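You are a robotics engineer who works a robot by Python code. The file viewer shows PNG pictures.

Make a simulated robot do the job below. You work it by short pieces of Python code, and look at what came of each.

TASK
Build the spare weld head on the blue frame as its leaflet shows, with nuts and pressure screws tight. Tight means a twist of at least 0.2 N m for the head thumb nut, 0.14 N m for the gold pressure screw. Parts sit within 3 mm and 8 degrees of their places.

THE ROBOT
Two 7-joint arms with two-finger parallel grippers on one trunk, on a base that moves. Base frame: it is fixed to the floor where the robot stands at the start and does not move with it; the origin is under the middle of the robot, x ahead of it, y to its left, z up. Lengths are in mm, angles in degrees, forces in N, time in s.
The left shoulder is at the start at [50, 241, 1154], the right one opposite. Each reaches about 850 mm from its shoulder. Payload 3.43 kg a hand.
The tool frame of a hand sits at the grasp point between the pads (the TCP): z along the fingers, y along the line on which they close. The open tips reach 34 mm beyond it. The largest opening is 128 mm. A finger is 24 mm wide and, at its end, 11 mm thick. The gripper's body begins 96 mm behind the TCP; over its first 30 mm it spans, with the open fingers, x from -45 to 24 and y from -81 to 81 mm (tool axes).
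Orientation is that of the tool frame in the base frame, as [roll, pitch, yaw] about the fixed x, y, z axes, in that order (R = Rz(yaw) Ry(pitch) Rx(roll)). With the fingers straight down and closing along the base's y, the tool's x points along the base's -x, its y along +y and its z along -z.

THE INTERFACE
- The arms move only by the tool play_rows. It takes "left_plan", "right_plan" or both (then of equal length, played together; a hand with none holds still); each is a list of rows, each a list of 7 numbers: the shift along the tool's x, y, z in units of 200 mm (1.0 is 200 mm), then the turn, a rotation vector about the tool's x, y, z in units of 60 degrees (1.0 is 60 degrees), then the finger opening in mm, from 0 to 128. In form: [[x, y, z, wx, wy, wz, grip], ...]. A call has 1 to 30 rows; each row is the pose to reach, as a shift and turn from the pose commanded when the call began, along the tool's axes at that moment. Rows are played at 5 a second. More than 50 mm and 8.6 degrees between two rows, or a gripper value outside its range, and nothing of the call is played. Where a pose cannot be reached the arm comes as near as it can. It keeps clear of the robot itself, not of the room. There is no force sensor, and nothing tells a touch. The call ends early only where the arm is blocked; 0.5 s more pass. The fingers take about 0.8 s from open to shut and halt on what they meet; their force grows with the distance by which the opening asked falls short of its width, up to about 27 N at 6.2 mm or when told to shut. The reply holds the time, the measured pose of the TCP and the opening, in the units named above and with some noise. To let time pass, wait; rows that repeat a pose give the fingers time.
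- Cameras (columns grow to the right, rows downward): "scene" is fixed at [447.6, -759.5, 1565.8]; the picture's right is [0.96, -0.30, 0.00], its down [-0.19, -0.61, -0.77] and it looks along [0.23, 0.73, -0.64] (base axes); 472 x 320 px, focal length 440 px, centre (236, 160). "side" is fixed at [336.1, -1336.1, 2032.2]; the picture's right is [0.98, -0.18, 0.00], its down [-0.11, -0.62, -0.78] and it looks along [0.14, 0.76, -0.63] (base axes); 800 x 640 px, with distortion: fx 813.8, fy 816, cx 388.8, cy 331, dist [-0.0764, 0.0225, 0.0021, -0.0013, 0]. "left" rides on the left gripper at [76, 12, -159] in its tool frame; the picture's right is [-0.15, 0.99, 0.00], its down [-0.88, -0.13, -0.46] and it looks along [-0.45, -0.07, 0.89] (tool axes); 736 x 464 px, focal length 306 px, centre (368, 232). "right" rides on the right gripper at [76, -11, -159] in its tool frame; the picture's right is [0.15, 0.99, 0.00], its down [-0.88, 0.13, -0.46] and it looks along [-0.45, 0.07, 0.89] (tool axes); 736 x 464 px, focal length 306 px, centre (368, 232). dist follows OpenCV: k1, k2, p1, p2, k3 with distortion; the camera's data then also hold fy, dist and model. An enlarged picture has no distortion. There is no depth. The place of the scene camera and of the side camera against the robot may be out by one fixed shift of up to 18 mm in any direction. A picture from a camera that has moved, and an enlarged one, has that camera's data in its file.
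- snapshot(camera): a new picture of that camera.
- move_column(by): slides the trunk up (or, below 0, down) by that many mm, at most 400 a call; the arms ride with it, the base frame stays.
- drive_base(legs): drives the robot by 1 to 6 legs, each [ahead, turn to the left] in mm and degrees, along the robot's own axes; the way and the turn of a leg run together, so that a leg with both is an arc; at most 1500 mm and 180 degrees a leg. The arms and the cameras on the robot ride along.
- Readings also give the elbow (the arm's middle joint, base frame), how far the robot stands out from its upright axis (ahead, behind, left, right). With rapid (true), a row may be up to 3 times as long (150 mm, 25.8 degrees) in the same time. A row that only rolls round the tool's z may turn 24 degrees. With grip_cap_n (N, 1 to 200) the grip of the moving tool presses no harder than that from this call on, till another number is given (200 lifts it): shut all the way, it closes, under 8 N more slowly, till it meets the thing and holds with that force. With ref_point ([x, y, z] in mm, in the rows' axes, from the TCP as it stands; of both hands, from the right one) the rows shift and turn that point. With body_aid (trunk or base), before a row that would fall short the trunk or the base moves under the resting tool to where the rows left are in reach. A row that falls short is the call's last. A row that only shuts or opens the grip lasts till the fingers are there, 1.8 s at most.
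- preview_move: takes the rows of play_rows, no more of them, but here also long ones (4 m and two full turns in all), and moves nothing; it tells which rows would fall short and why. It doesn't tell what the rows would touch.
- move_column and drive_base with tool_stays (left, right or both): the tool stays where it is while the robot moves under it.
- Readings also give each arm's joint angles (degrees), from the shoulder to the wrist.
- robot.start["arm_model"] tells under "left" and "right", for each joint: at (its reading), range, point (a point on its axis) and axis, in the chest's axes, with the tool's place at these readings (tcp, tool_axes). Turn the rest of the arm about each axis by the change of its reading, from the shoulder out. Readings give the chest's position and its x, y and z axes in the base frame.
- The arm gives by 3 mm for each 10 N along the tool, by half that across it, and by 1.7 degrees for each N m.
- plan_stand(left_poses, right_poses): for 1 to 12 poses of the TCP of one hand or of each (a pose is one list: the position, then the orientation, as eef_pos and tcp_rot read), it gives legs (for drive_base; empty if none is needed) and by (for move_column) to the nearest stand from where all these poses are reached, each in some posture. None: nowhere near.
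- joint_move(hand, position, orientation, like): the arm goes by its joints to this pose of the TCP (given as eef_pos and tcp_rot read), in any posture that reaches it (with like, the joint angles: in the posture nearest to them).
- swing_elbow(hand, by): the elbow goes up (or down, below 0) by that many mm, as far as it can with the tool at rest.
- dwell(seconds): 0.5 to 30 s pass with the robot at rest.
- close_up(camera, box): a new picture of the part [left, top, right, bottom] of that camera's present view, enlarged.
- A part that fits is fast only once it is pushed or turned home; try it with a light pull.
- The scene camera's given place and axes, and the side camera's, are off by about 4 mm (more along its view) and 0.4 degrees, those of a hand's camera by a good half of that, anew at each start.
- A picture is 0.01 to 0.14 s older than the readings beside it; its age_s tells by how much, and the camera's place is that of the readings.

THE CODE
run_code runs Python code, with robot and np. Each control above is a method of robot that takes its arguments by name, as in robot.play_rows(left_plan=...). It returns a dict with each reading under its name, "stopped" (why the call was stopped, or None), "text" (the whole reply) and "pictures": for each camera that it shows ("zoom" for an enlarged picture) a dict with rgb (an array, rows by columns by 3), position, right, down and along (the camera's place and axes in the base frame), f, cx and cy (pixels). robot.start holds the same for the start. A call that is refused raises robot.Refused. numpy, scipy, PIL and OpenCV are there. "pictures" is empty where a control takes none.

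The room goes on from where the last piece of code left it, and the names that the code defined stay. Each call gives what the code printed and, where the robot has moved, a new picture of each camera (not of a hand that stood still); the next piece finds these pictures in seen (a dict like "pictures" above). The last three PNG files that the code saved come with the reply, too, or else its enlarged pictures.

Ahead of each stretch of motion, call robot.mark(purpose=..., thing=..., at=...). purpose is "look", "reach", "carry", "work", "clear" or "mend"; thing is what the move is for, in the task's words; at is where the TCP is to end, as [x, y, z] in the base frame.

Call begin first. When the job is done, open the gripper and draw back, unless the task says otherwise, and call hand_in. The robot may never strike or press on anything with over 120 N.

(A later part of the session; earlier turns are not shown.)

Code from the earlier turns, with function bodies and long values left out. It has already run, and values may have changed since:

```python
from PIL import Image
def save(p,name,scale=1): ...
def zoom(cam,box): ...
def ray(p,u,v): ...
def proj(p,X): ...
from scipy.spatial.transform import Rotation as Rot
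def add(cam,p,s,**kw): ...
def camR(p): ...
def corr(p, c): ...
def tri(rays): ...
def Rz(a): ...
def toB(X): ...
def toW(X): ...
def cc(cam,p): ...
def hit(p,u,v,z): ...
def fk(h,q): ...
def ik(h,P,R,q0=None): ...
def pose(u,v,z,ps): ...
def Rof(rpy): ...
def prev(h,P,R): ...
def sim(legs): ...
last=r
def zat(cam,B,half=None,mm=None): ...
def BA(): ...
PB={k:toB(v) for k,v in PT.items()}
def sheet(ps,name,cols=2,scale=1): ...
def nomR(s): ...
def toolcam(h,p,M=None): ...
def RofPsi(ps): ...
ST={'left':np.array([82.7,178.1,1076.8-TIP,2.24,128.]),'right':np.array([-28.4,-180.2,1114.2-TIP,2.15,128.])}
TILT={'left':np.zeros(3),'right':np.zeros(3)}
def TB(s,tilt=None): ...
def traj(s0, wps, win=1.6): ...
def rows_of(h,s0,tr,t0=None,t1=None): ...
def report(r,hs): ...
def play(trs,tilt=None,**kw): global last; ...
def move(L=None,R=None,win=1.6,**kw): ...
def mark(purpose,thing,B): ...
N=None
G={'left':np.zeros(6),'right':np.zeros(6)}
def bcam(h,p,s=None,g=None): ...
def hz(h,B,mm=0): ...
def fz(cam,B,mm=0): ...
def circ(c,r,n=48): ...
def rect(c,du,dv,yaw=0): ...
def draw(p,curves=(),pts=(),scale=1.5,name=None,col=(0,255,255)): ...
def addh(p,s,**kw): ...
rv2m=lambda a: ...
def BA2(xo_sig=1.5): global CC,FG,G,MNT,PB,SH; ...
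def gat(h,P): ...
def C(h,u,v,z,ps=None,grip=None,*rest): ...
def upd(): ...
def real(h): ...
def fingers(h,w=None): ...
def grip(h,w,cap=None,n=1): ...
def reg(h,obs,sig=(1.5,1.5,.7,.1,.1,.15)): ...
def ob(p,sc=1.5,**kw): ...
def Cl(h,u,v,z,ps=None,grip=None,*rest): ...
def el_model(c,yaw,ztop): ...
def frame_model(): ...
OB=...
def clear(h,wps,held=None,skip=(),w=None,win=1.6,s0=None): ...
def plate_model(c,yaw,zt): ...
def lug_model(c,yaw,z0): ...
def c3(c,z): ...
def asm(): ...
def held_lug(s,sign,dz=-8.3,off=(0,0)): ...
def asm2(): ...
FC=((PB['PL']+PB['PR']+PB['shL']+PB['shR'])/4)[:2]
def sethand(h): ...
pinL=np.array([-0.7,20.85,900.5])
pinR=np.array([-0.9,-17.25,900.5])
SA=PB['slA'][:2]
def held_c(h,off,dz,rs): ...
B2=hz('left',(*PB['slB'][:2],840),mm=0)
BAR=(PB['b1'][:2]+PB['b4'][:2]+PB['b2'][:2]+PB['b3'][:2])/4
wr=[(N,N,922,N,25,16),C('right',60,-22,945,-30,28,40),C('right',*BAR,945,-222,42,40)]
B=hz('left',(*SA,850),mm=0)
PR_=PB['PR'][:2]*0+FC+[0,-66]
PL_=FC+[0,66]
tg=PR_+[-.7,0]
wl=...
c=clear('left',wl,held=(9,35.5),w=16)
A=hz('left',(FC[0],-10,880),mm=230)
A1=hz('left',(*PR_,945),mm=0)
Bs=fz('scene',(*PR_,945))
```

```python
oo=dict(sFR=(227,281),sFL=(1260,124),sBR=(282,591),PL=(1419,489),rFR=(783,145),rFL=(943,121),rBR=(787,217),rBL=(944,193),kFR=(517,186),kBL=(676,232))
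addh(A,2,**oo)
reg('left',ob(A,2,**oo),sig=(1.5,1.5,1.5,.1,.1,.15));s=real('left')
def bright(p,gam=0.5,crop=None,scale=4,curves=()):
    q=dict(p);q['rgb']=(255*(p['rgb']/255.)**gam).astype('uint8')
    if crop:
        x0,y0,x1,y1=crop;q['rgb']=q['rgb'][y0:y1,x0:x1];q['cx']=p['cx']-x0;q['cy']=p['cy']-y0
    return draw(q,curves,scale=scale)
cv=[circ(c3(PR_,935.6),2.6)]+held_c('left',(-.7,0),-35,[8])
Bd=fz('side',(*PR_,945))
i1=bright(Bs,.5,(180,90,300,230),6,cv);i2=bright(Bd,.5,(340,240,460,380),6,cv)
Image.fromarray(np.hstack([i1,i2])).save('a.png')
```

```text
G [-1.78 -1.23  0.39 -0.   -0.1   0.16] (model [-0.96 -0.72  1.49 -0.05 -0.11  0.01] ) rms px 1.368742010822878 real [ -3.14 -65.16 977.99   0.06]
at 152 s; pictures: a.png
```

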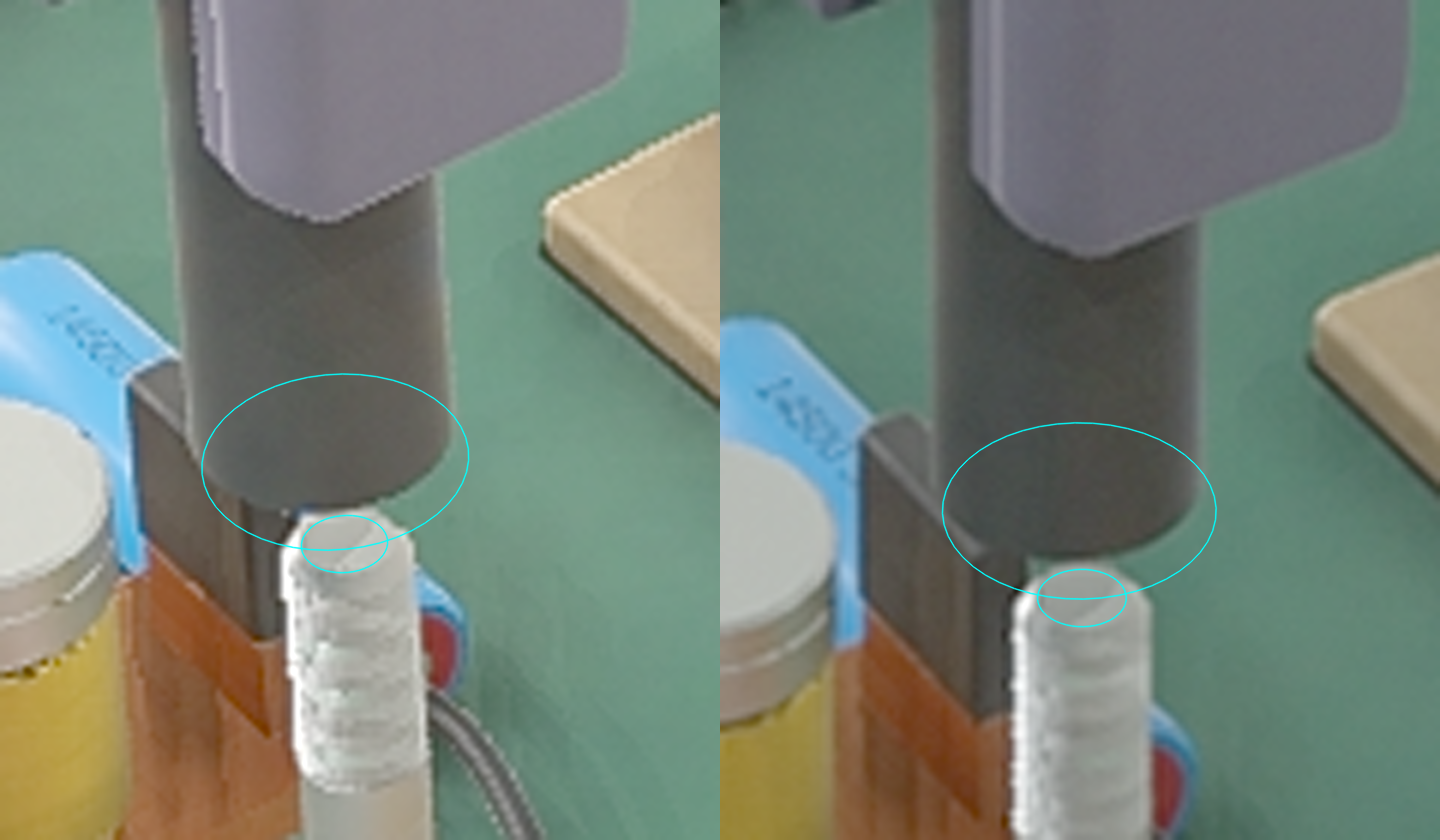

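```python
tg=s[:2]+[1.4,.85]
move(L=[Cl('left',*tg,973,0,0,4),Cl('left',*tg,958,0,0,7),Cl('left',*tg,903,0,0,16),Cl('left',*tg,890,0,0,7)]);s=real('left')
A1=hz('left',(*PR_,890),mm=110);draw(A1,[circ(c3(PR_,858.3),8),circ(c3(PR_,935.6),2.6)]+held_c('left',(0,0),17,[8]),name='b.png',scale=1.5)
Bs=fz('scene',(*PR_,885));draw(Bs,[circ(c3(PR_,858.3),8)],scale=2,name='c.png')
```

```text
left cmd [  0.  -63.1 889.6  -0.2   0. ] err [ 0.3 -1.3  2. ] [-0.2   0.1  -0.19] w 14.9 j [ 91   8 -92 100  91 -88  88]
t 154.4 stopped None chest [-375.3  -44.6 1164.5]
at 154 s; pictures: scene, left, side, b.png, c.png
```

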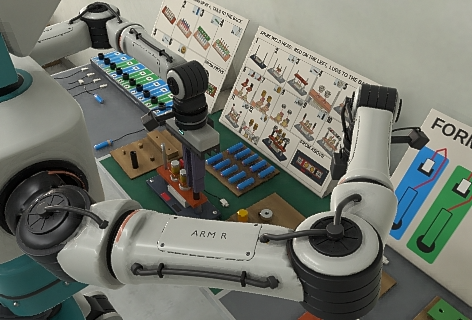

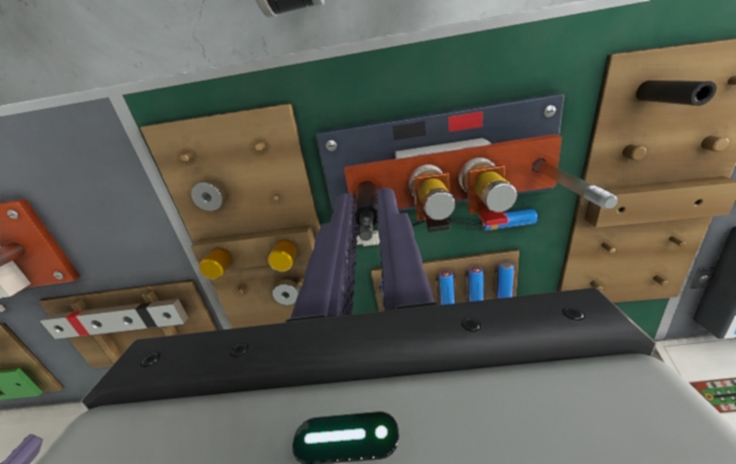

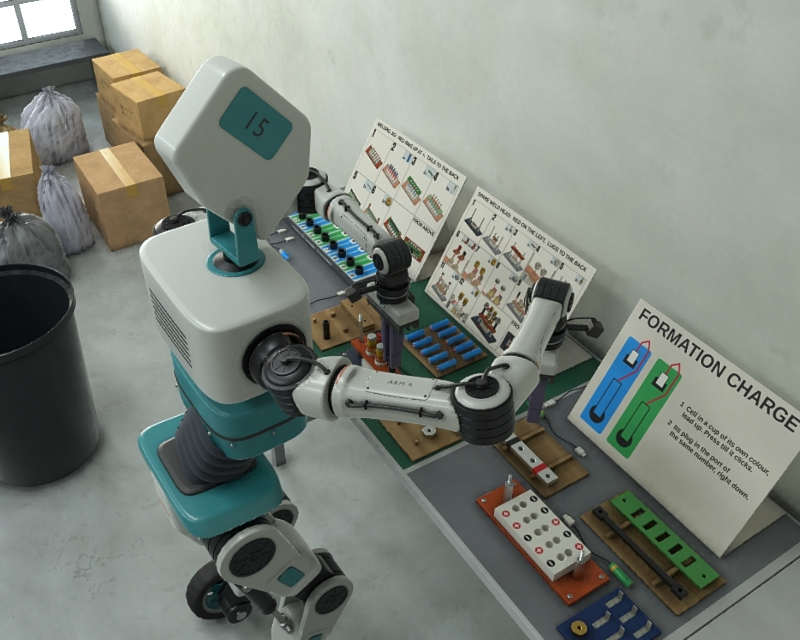

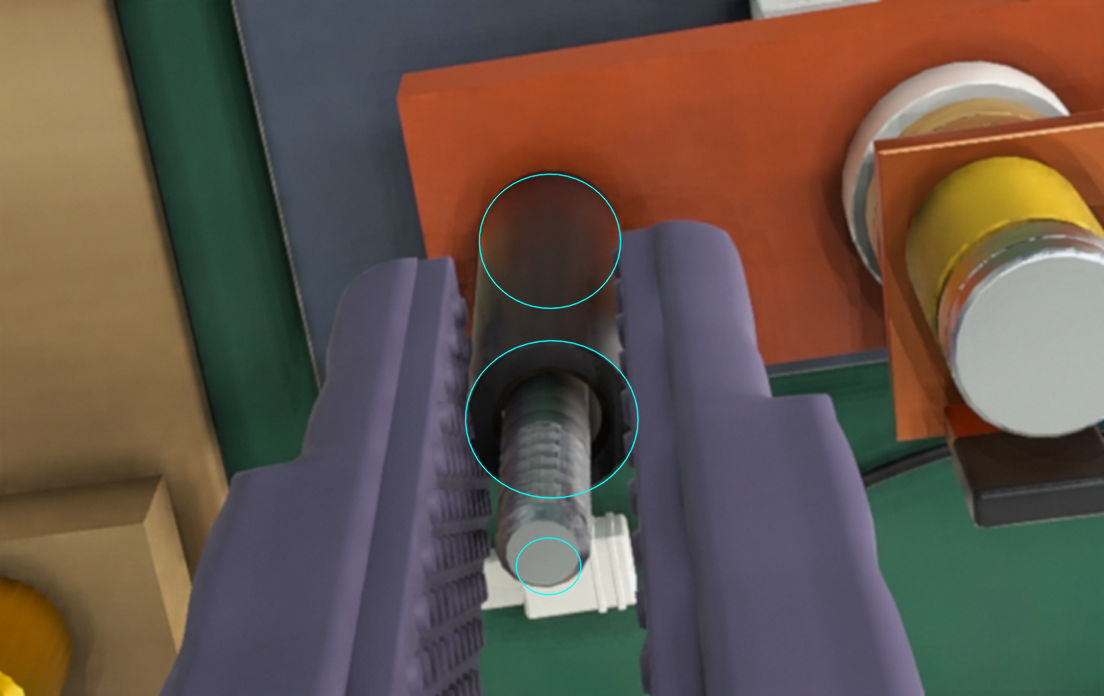

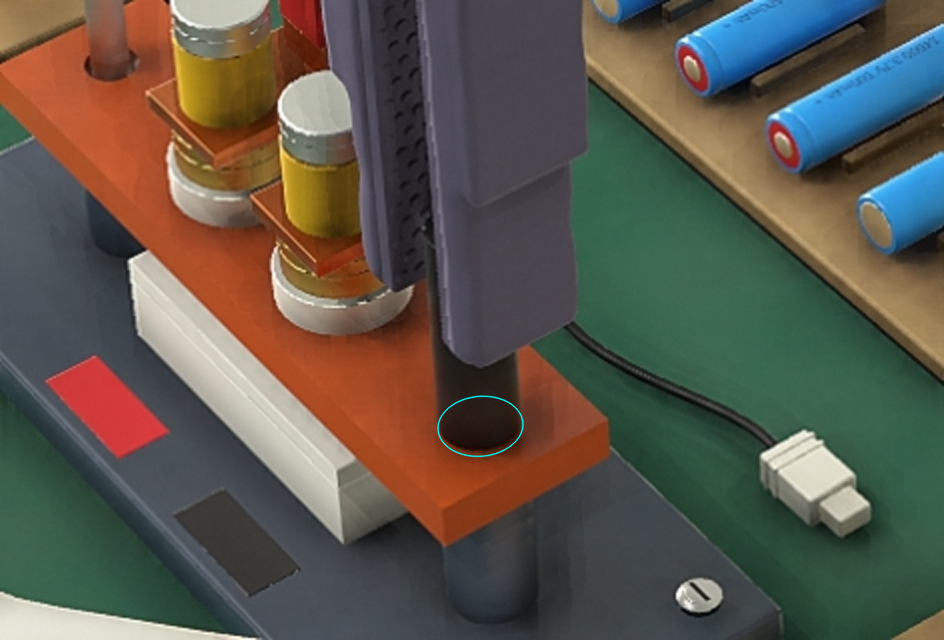

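```python
mark('clear','first black sleeve',(*tg,946))
grip('left',25)
OB['slvR']=(*PR_,8,908.5)
SB=PB['slB'][:2]+[0,-.8]
mark('reach','second black sleeve',(*SB,841))
wl=[(N,N,948,N,25,24),C('left',-22,60,956,0,26,40),C('left',-34,160,915,0,26,38),C('left',*SB,880,0,26,25),C('left',*SB,841,0,26,15)]
c=clear('left',wl,skip=['slB','slvR']);assert min(c.values(),default=99)>3
move(L=wl);grip('left',0,14);sethand('left');s=real('left');OB.pop('slB')
B=hz('left',(*SB,850),mm=0);draw(B,held_c('left',(0,0),17,[8,5.4])+held_c('left',(0,0),-33,[8]),name='c.png')
assert 14<last['left_gripper_width']<17
G['left']=np.array([-1.3,-.7,.6,-.1,-.12,.1]);tg=PL_.copy()
wl=[(N,N,872,N,0,15),C('left',-28,150,955,0,0,40),Cl('left',-10,100,990,0,0,38),Cl('left',*tg,990,0,0,26),Cl('left',*tg,976,0,0,10)]
c=clear('left',wl,held=(9,34),w=16);assert min(c.values(),default=99)>3
mark('carry','second black sleeve onto the left post',(*tg,890))
move(L=wl);s=real('left')
A1=hz('left',(*PL_,935),mm=100);draw(A1,[circ(c3(PL_,z),4) for z in(934,920)]+asm2()+held_c('left',(0,0),17,[8,5.4])+held_c('left',(0,0),-33,[8]),name='b.png',scale=1.5)
Bs=fz('scene',(*PL_,945));Bd=fz('side',(*PL_,945));cv=[circ(c3(PL_,935.6),2.6)]+held_c('left',(0,0),-33,[8])
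Image.fromarray(np.hstack([bright(Bs,.6,(180,90,300,230),5,cv),bright(Bd,.6,(340,240,460,380),5,cv)])).save('a.png')
```

```text
left cmd [  0.  -63.1 889.6  -0.2  25. ] err [ 0.9 -0.2  1.1] [-0.2   0.1  -0.09] w 24.9 j [ 91   9 -92 100  91 -88  88]
t 155.2 stopped None chest [-375.   -44.4 1164.4]
rows 15 near {'postL': 6.8, 'postR': 3.0, 'pinR': 12.8, 'flR': 13.8, 'tabR': 11.3, 'sprR': 13.2, 'capR': 7.8}
Traceback (most recent call last):
  File "code73", line 8, in <module>
    c=clear('left',wl,skip=['slB','slvR']);assert min(c.values(),default=99)>3
                                                  ^^^^^^^^^^^^^^^^^^^^^^^^^^^^
AssertionError
at 155 s; pictures: scene, left, side
```

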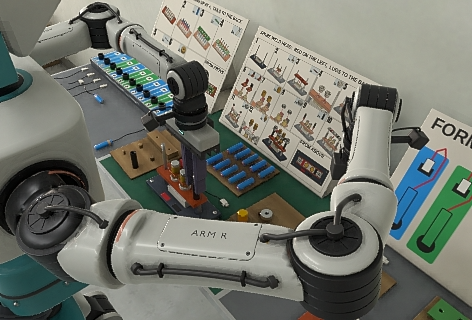

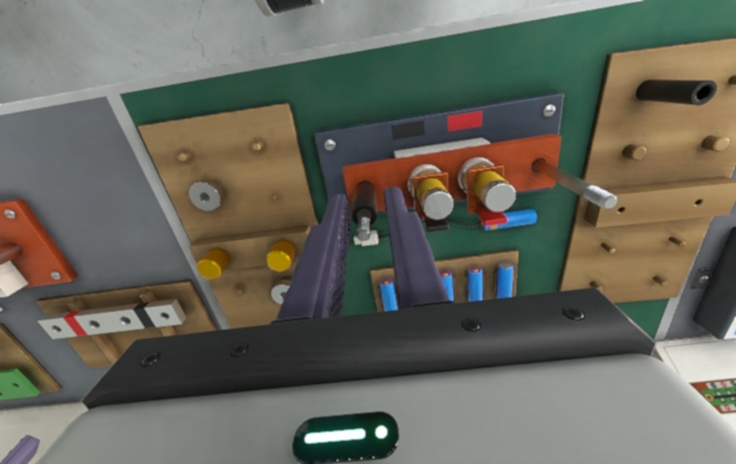

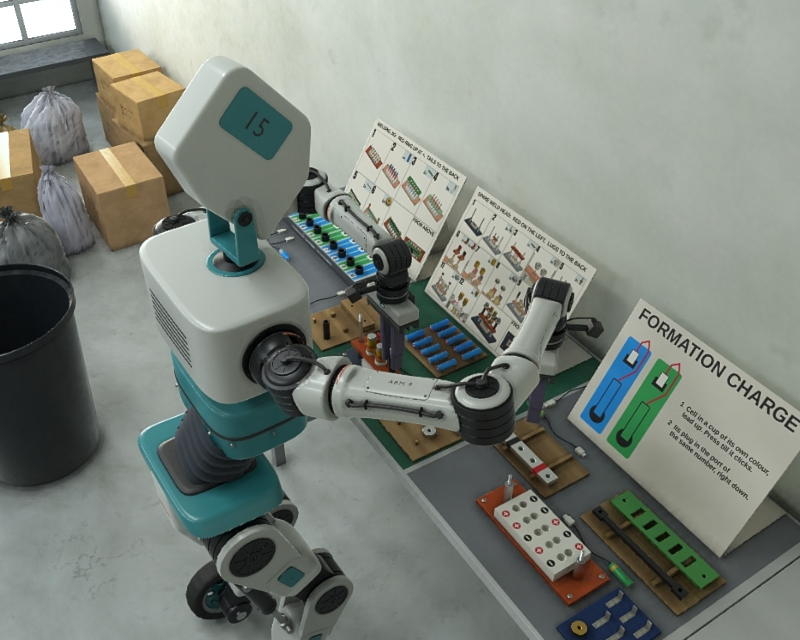

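```python
wl=[(N,N,958,N,25,24),C('left',-28,65,962,0,26,40),C('left',-35,160,915,0,26,38),C('left',*SB,880,0,26,25),C('left',*SB,841,0,26,15)]
c=clear('left',wl,skip=['slB','slvR']);assert min(c.values(),default=99)>3
move(L=wl);grip('left',0,14);sethand('left');s=real('left');OB.pop('slB')
B=hz('left',(*SB,850),mm=0);draw(B,held_c('left',(0,0),17,[8,5.4])+held_c('left',(0,0),-33,[8]),name='c.png')
assert 14<last['left_gripper_width']<17
G['left']=np.array([-1.3,-.7,.6,-.1,-.12,.1]);tg=PL_.copy()
wl=[(N,N,872,N,0,15),C('left',-28,150,955,0,0,40),Cl('left',-10,100,990,0,0,38),Cl('left',*tg,990,0,0,26),Cl('left',*tg,976,0,0,10)]
c=clear('left',wl,held=(9,34),w=16);assert min(c.values(),default=99)>3
mark('carry','second black sleeve onto the left post',(*tg,890))
move(L=wl);s=real('left')
A1=hz('left',(*PL_,935),mm=100);draw(A1,[circ(c3(PL_,z),4) for z in(934,920)]+asm2()+held_c('left',(0,0),17,[8,5.4])+held_c('left',(0,0),-33,[8]),name='b.png',scale=1.5)
Bs=fz('scene',(*PL_,945));Bd=fz('side',(*PL_,945));cv=[circ(c3(PL_,935.6),2.6)]+held_c('left',(0,0),-33,[8])
Image.fromarray(np.hstack([bright(Bs,.6,(180,90,300,230),5,cv),bright(Bd,.6,(340,240,460,380),5,cv)])).save('a.png')
```

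```text
rows 15 near {'postL': 11.3, 'postR': 6.7, 'pinR': 12.8, 'flR': 13.8, 'tabR': 11.3, 'sprR': 13.2, 'capR': 7.8}
left cmd [-34.4 175.4 839.8  -0.   26. ] err [ 0.5 -1.7 -0.1] [ 0.1   0.2  -0.04] w 25.6 j [ 82  55 -94 127  81 -85  71]
t 158.6 stopped None chest [-375.6  -43.7 1166.3]
left cmd [-34.4 175.4 839.8  -0.    0. ] err [ 0.4 -1.4 -0.2] [0.2  0.3  0.06] w 14.9 j [ 82  55 -94 127  81 -85  71]
t 159.6 stopped None chest [-375.6  -43.6 1166.3]
rows 11 near {'postL': 5.3}
left cmd [ -0.6  68.2 975.4  -0.1   0. ] err [ 0.2 -1.4 -0.4] [0.1  0.2  0.16] w 14.9 j [ 99  32 -85 114 101 -96  80]
t 162.1 stopped None chest [-375.6  -43.7 1166.6]
at 162 s; pictures: scene, left, side, c.png, b.png, a.png
```

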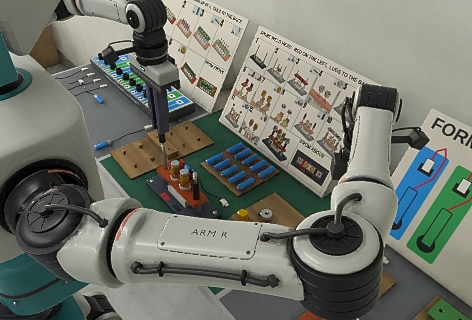

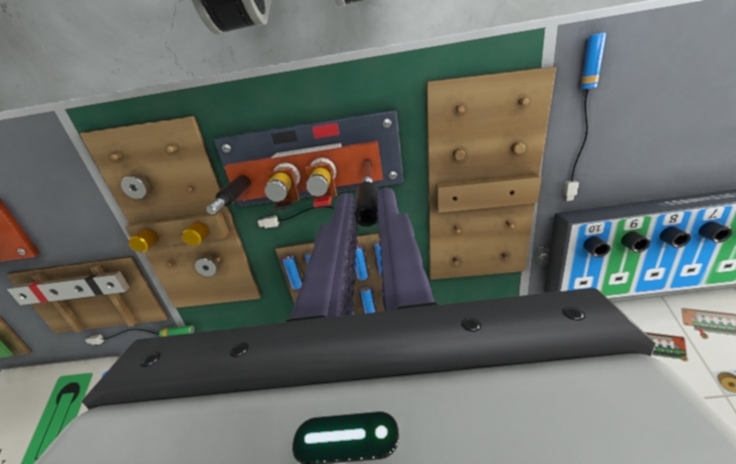

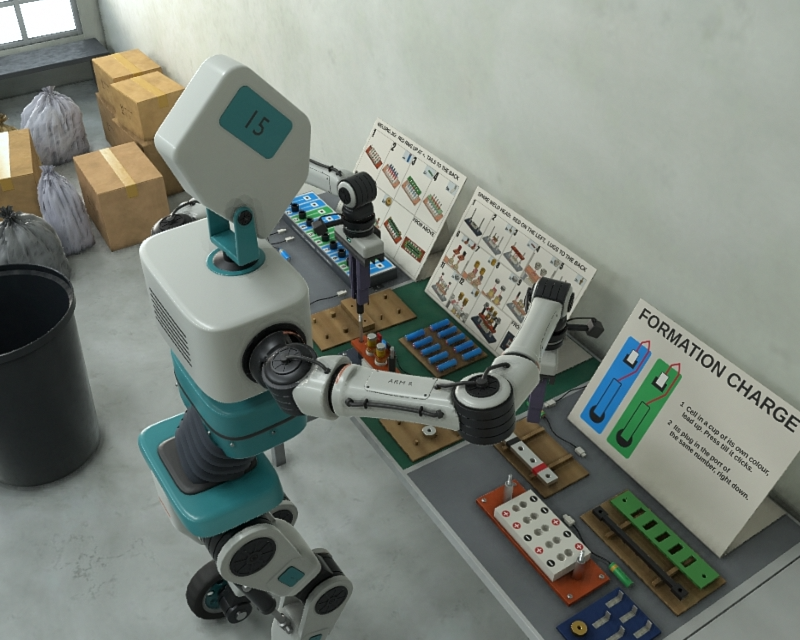

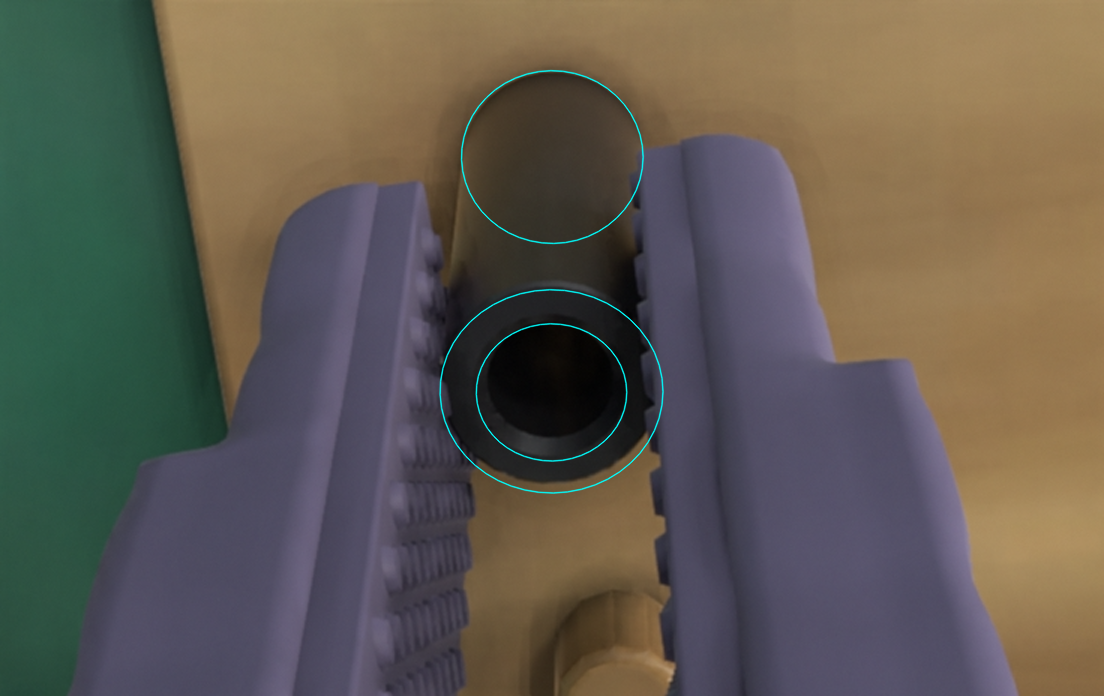

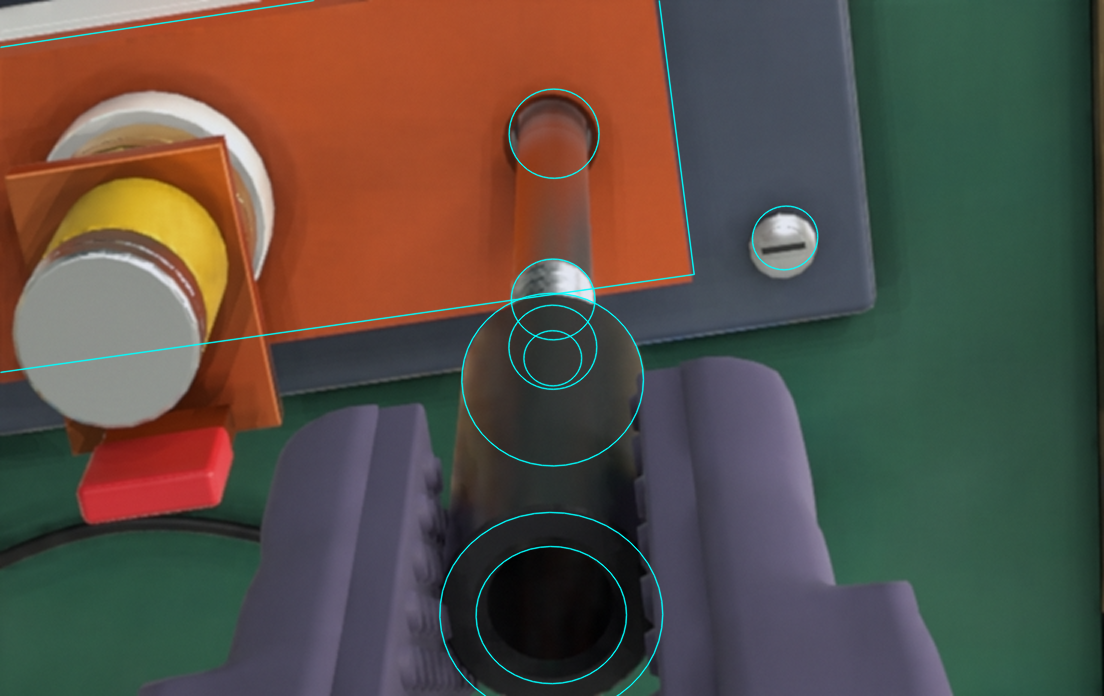

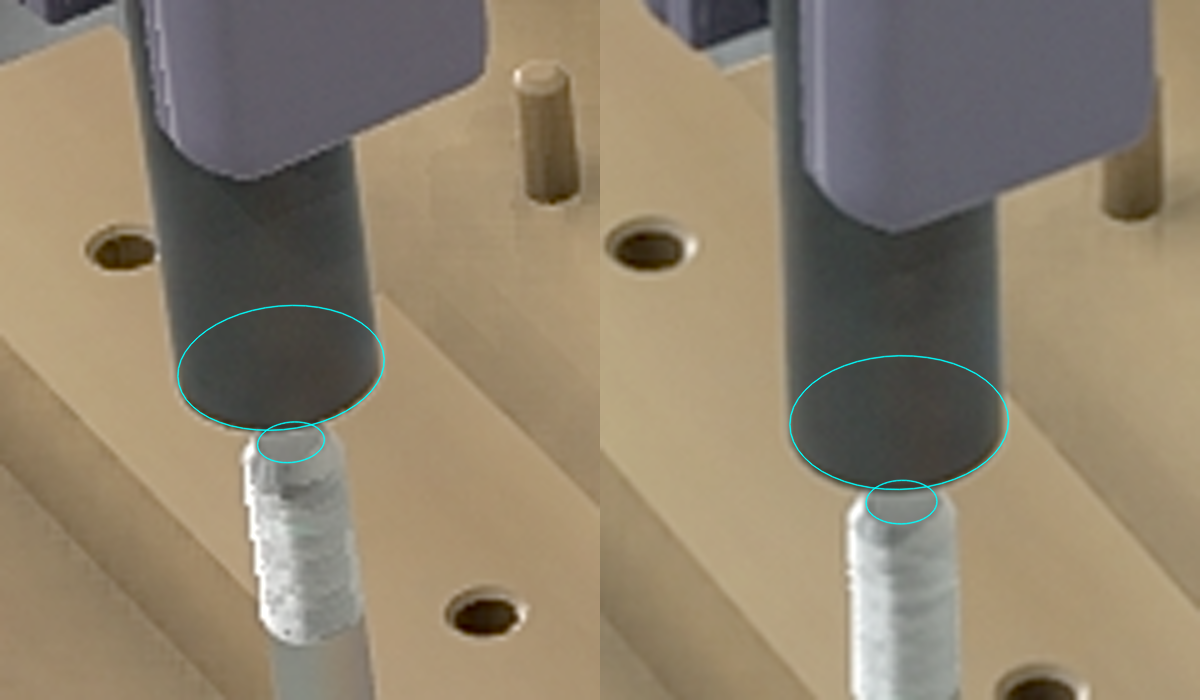

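```python
tg=s[:2]+[.55,0]
move(L=[Cl('left',*tg,972,0,0,4),Cl('left',*tg,957,0,0,7),Cl('left',*tg,903,0,0,16),Cl('left',*tg,890.2,0,0,7)]);s=real('left')
Bs=fz('scene',(*PL_,880));draw(Bs,[circ(c3(PL_,858.3),8)],scale=2,name='c.png')
sethand('right')
def bar_model(c,yaw,zt):
    R=Rz(yaw);c3_=np.array([c[0],c[1],zt])
    return [rect(c3_,28,160,yaw)]+[circ(c3_+R@[0,v,0],5.4) for v in(-66,66,-19,19)]
A=hz('right',(*BAR,826),mm=260);draw(A,bar_model(BAR,-0.22,826),name='a.png',scale=1.5)
```

```text
left cmd [ -0.   68.2 889.6  -0.1   0. ] err [-0.9 -0.6  0.3] [-0.   -0.2   0.06] w 14.9 j [ 90  33 -92 116  89 -89  81]
t 164.6 stopped None chest [-374.3  -44.7 1167.9]
at 165 s; pictures: scene, left, side, c.png, a.png
```

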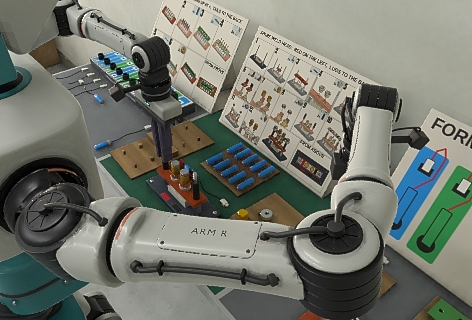

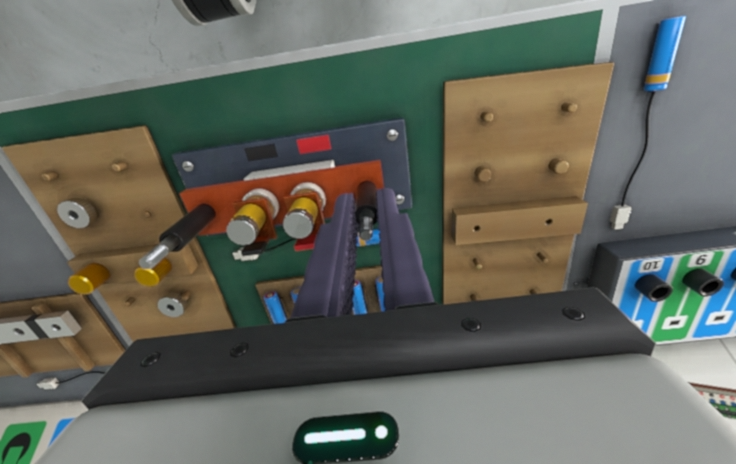

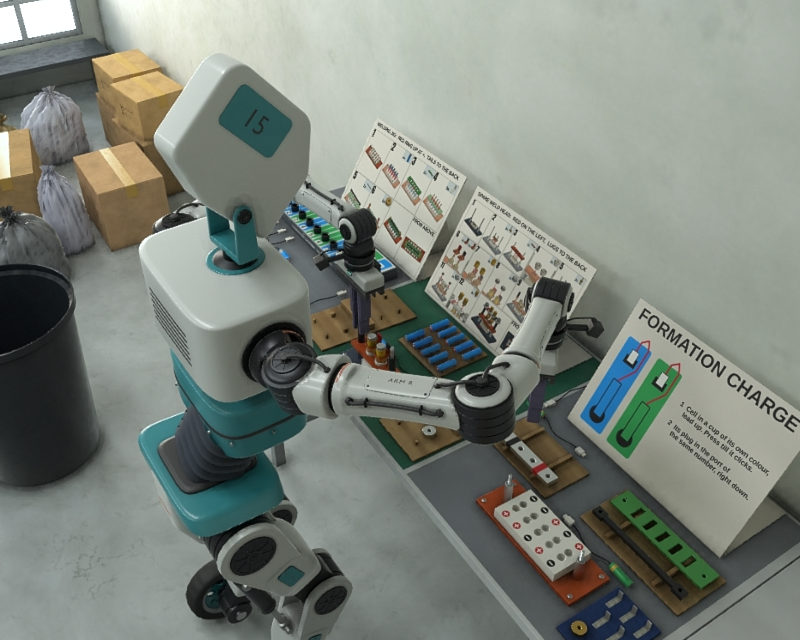

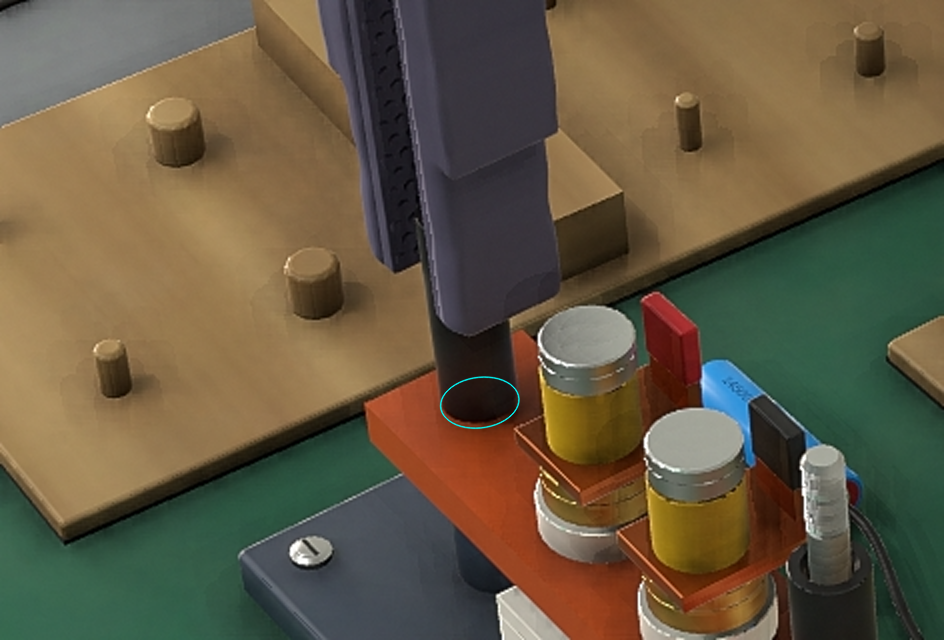

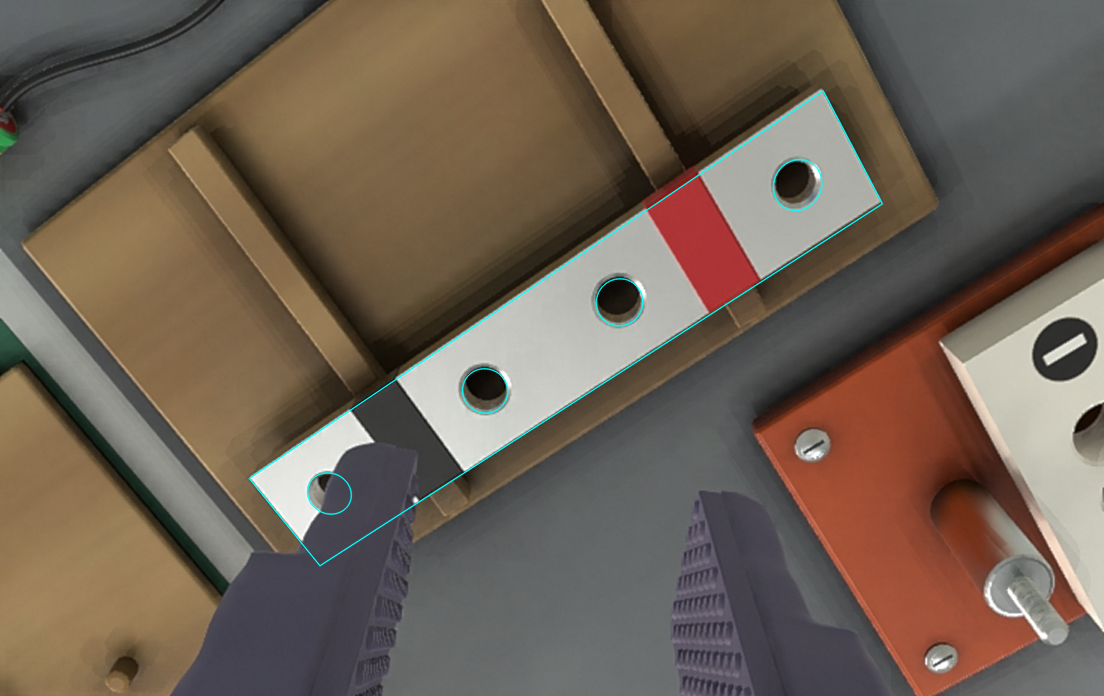

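```python
def rows_of(h,s0,tr,t0=None,t1=None):
    P0,R0=TB(s0,t0);rows=[];n=len(tr)
    for i,s in enumerate(tr):
        f=np.clip((i+1-TSKIP)/max(n-TSKIP,1),0,1)
        t=None if t0 is None else t0+(t1-t0)*f
        P,R=TB(s,t)
        rv=np.degrees(Rot.from_matrix(R0.T@R).as_rotvec())
        want=-(s[3]-s0[3])
        if abs(rv[2]-want)>90: rv=rv*(1-360/np.linalg.norm(rv))
        if abs(rv[2]-want)>90: rv=np.array([0,0,want])
        rows.append([float(a) for a in list(R0.T@(P-P0)/200)+list(rv/60)+[np.clip(s[4],0,128)]])
    return rows
TSKIP=4
wl=[(N,N,958,N,25,24),(-12,130,965,0,26,36),(-30,290,915,0,30,30)]
tr=traj(np.r_[ST['left'][:4],25],wl)
print(robot.preview_move(left_plan=rows_of('left',ST['left'],tr,np.zeros(3),np.array([-35.,0,0])))['text'],len(tr))
q=bcam('left',dict(f=305.8,cx=368,cy=232));TILT['left']=np.array([-35.,0,0]);q=bcam('left',dict(f=305.8,cx=368,cy=232),s=tr[-1]);TILT['left']=np.zeros(3)
print(q['position'],proj(q,[[-2,67,935],[-2,-65,935],[-2,67,860],[-2,20,965]]))
mark('clear','second black sleeve',(-30,290,915))
grip('left',25)
OB['slvL']=(*PL_,8,908.5)
c=clear('left',wl,skip=['slvL']);assert min(c.values(),default=99)>3
wr=[C('right',*BAR,860,-270.2,40,20),C('right',*BAR,817.5,-270.2,40,14)]
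mark('reach','grey bar',(*BAR,817.5))
move(L=wl,R=wr,tilt={'left':[-35,0,0]});TSKIP=0
grip('right',0,26);sethand('right');sethand('left');s=real('right')
A=hz('right',(BAR[0],BAR[1]-12,826),mm=290);draw(A,bar_model(s[:2],s[3]+270,826),name='a.png',scale=2)
Bq=hz('left',(0,0,900),mm=200);draw(Bq,asm2(),name='c.png')
```

```text
every row is in reach 12
[-111.45  411.23 1068.41] [[196.96 215.77]
 [148.14 203.21]
 [253.38 191.36]
 [150.48 221.48]]
left cmd [ -0.   68.2 889.6  -0.1  25. ] err [0.7 0.3 0.7] [-0.   -0.1   0.06] w 25.0 j [ 90  33 -92 116  89 -88  81]
t 165.3 stopped None chest [-374.1  -44.7 1167.7]
rows 12 near {'postL': 7.3, 'pinL': 13.5, 'flL': 13.8, 'tabL': 11.3, 'sprL': 13.0, 'capL': 7.8}
left cmd [-30. 290. 915.   0.  30.] err [-0.3  0.8  0.6] [ 0.   -0.2   0.06] w 29.8 j [ 76  90 -81 108 123 -76  10]
right cmd [ 123.3 -377.   817.4 -270.2   40. ] err [-1.4  0.2 -0.9] [0.3  0.1  0.03] w 40.3 j [  94   57 -111   91  -88   72  125]
t 168.4 stopped None chest [-374.2  -44.6 1167.8]
right cmd [ 123.3 -377.   817.4 -270.2    0. ] err [-1.3  0.3 -0.8] [0.3  0.1  0.03] w 27.3 j [  95   57 -111   91  -88   72  125]
t 169.2 stopped None chest [-374.1  -44.6 1167.8]
at 169 s; pictures: scene, right, left, side, a.png, c.png
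```

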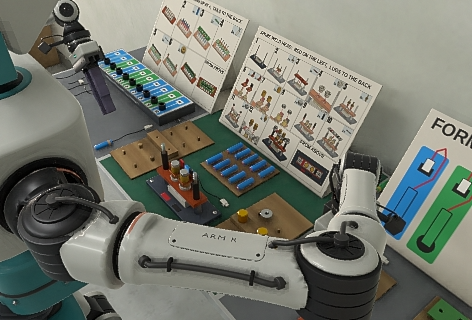

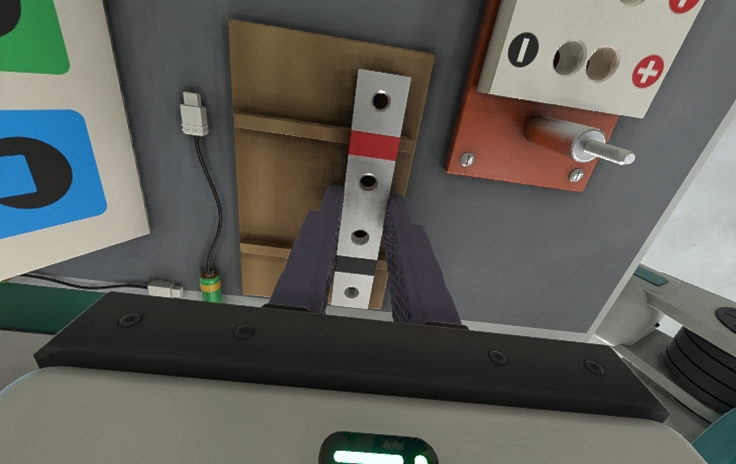

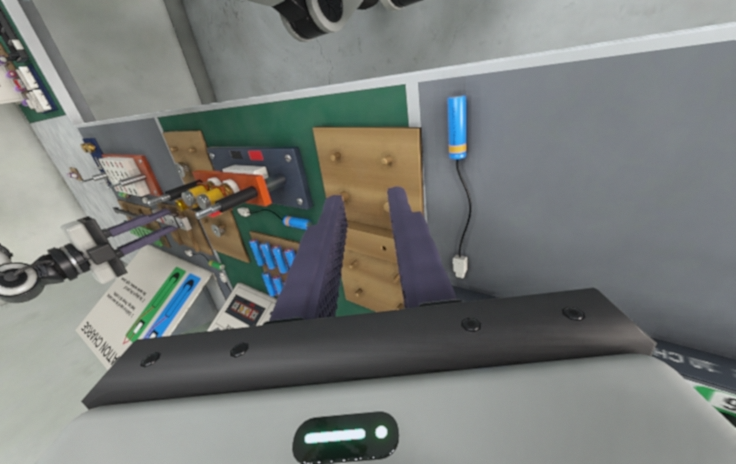

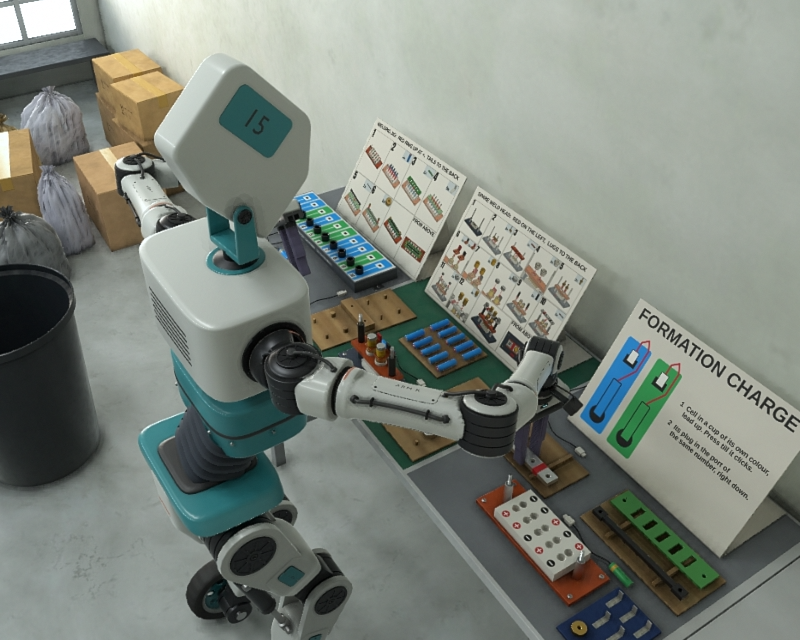

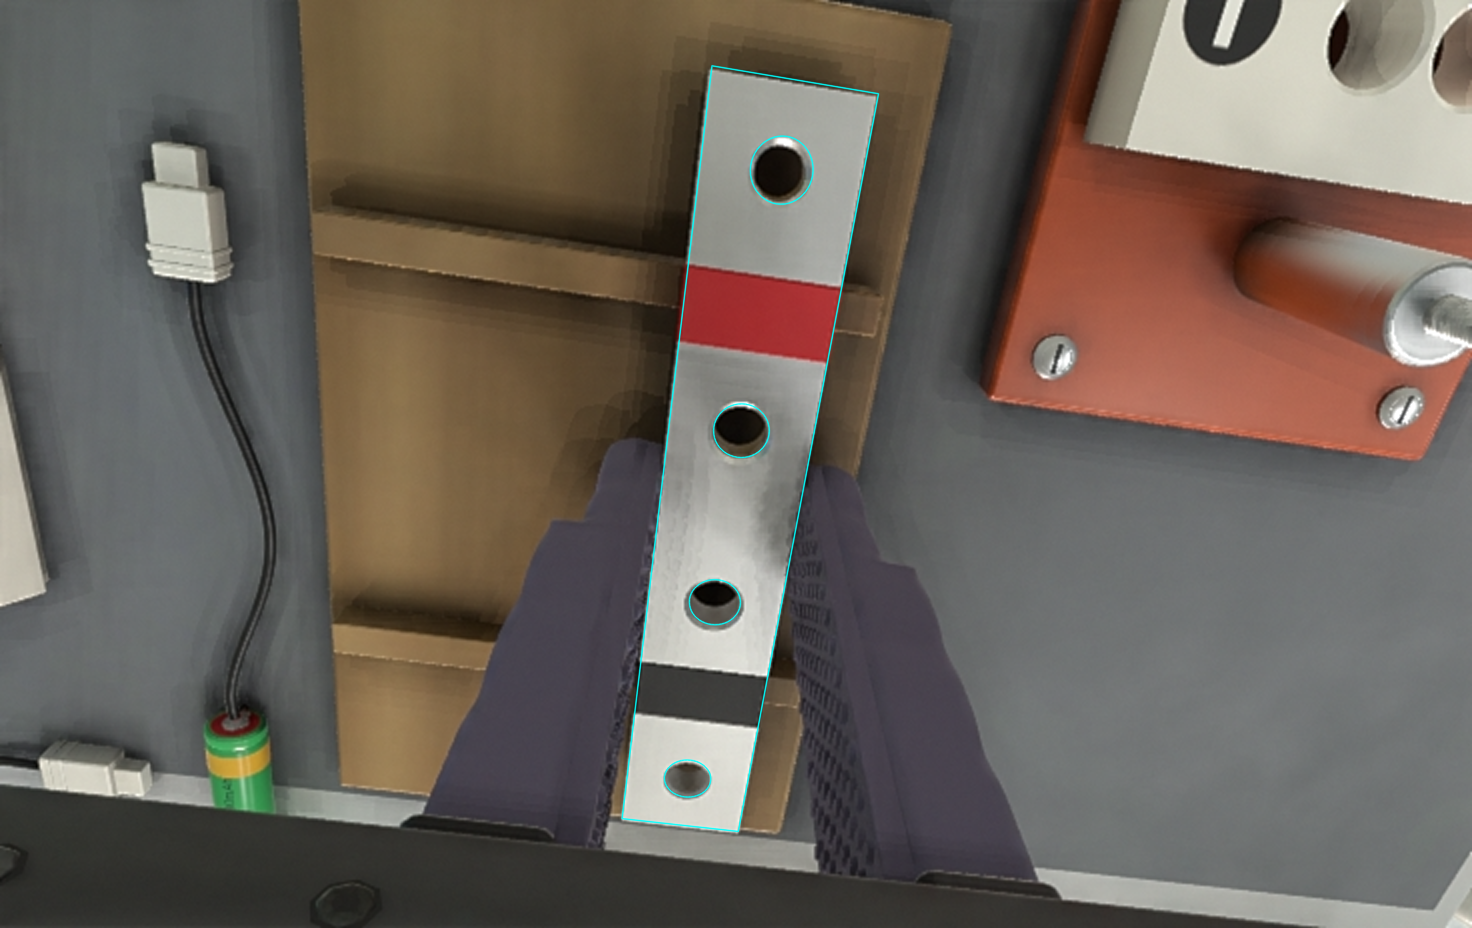

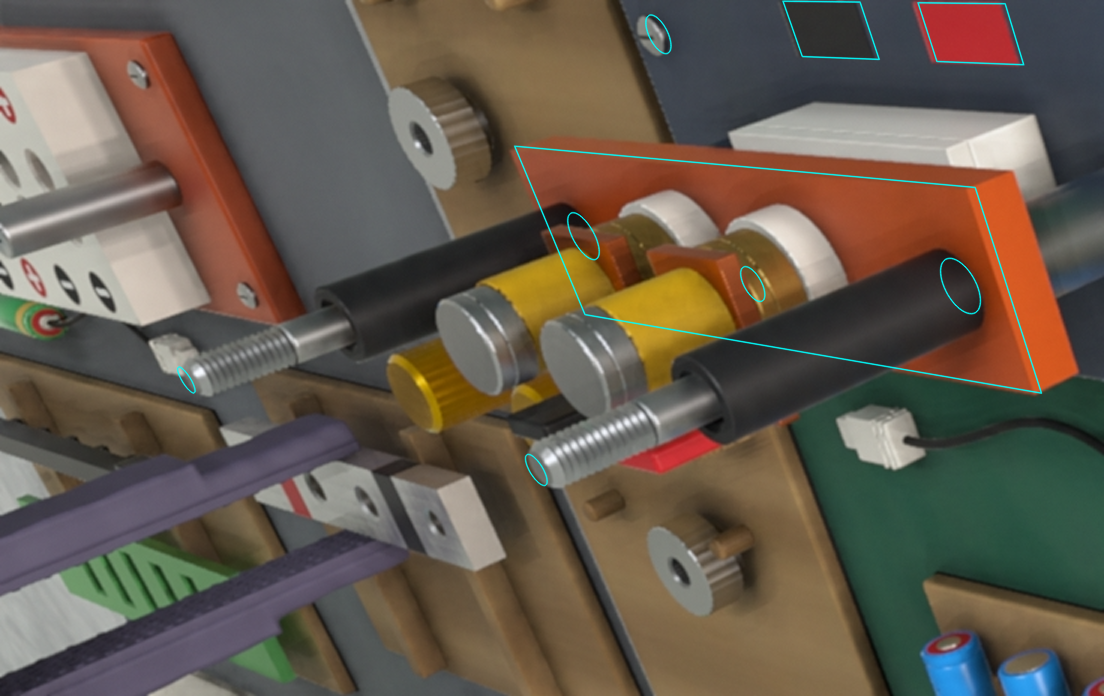

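```python
G['right']=np.array([-1.3,.7,0.1,0,.03,-.15])
wr=[(N,N,848,N,0,16),C('right',95,-265,958,-205,0,40),Cl('right',FC[0]+4,FC[1]-8,965,-90,0,40),Cl('right',*FC,963,-90,0,15),Cl('right',*FC,950,-90,0,10)]
c=clear('right',wr,held=(82,4),w=28);assert min(c.values(),default=99)>3
mark('carry','grey bar onto the posts',(*FC,911))
move(R=wr);s=real('right')
bm=bar_model(s[:2],s[3]+90,s[2]+8.5)
A=hz('right',(FC[0],25,900),mm=260);draw(A,bm+plate_model(FC,0,858.3)[:1]+frame_model()[3:],name='a.png',scale=2)
A2=hz('right',(FC[0],66,940),mm=0);draw(A2,bm+[circ(c3(PL_,935.6),2.6)],name='b.png')
A3=hz('right',(FC[0],-40,957),mm=0);draw(A3,bm+plate_model(FC,0,858.3)[:1],name='c.png')
```

```text
rows 27 near {'postL': 8.5, 'postR': 8.5}
right cmd [ -0.6   0.8 949.9 -89.8   0. ] err [0.8 0.9 1.3] [ 0.1   0.   -0.09] w 27.2 j [101   9 -92  99 -79  88   2]
t 175.1 stopped None chest [-375.7  -43.  1166. ]
at 175 s; pictures: scene, right, side, a.png, b.png, c.png
```

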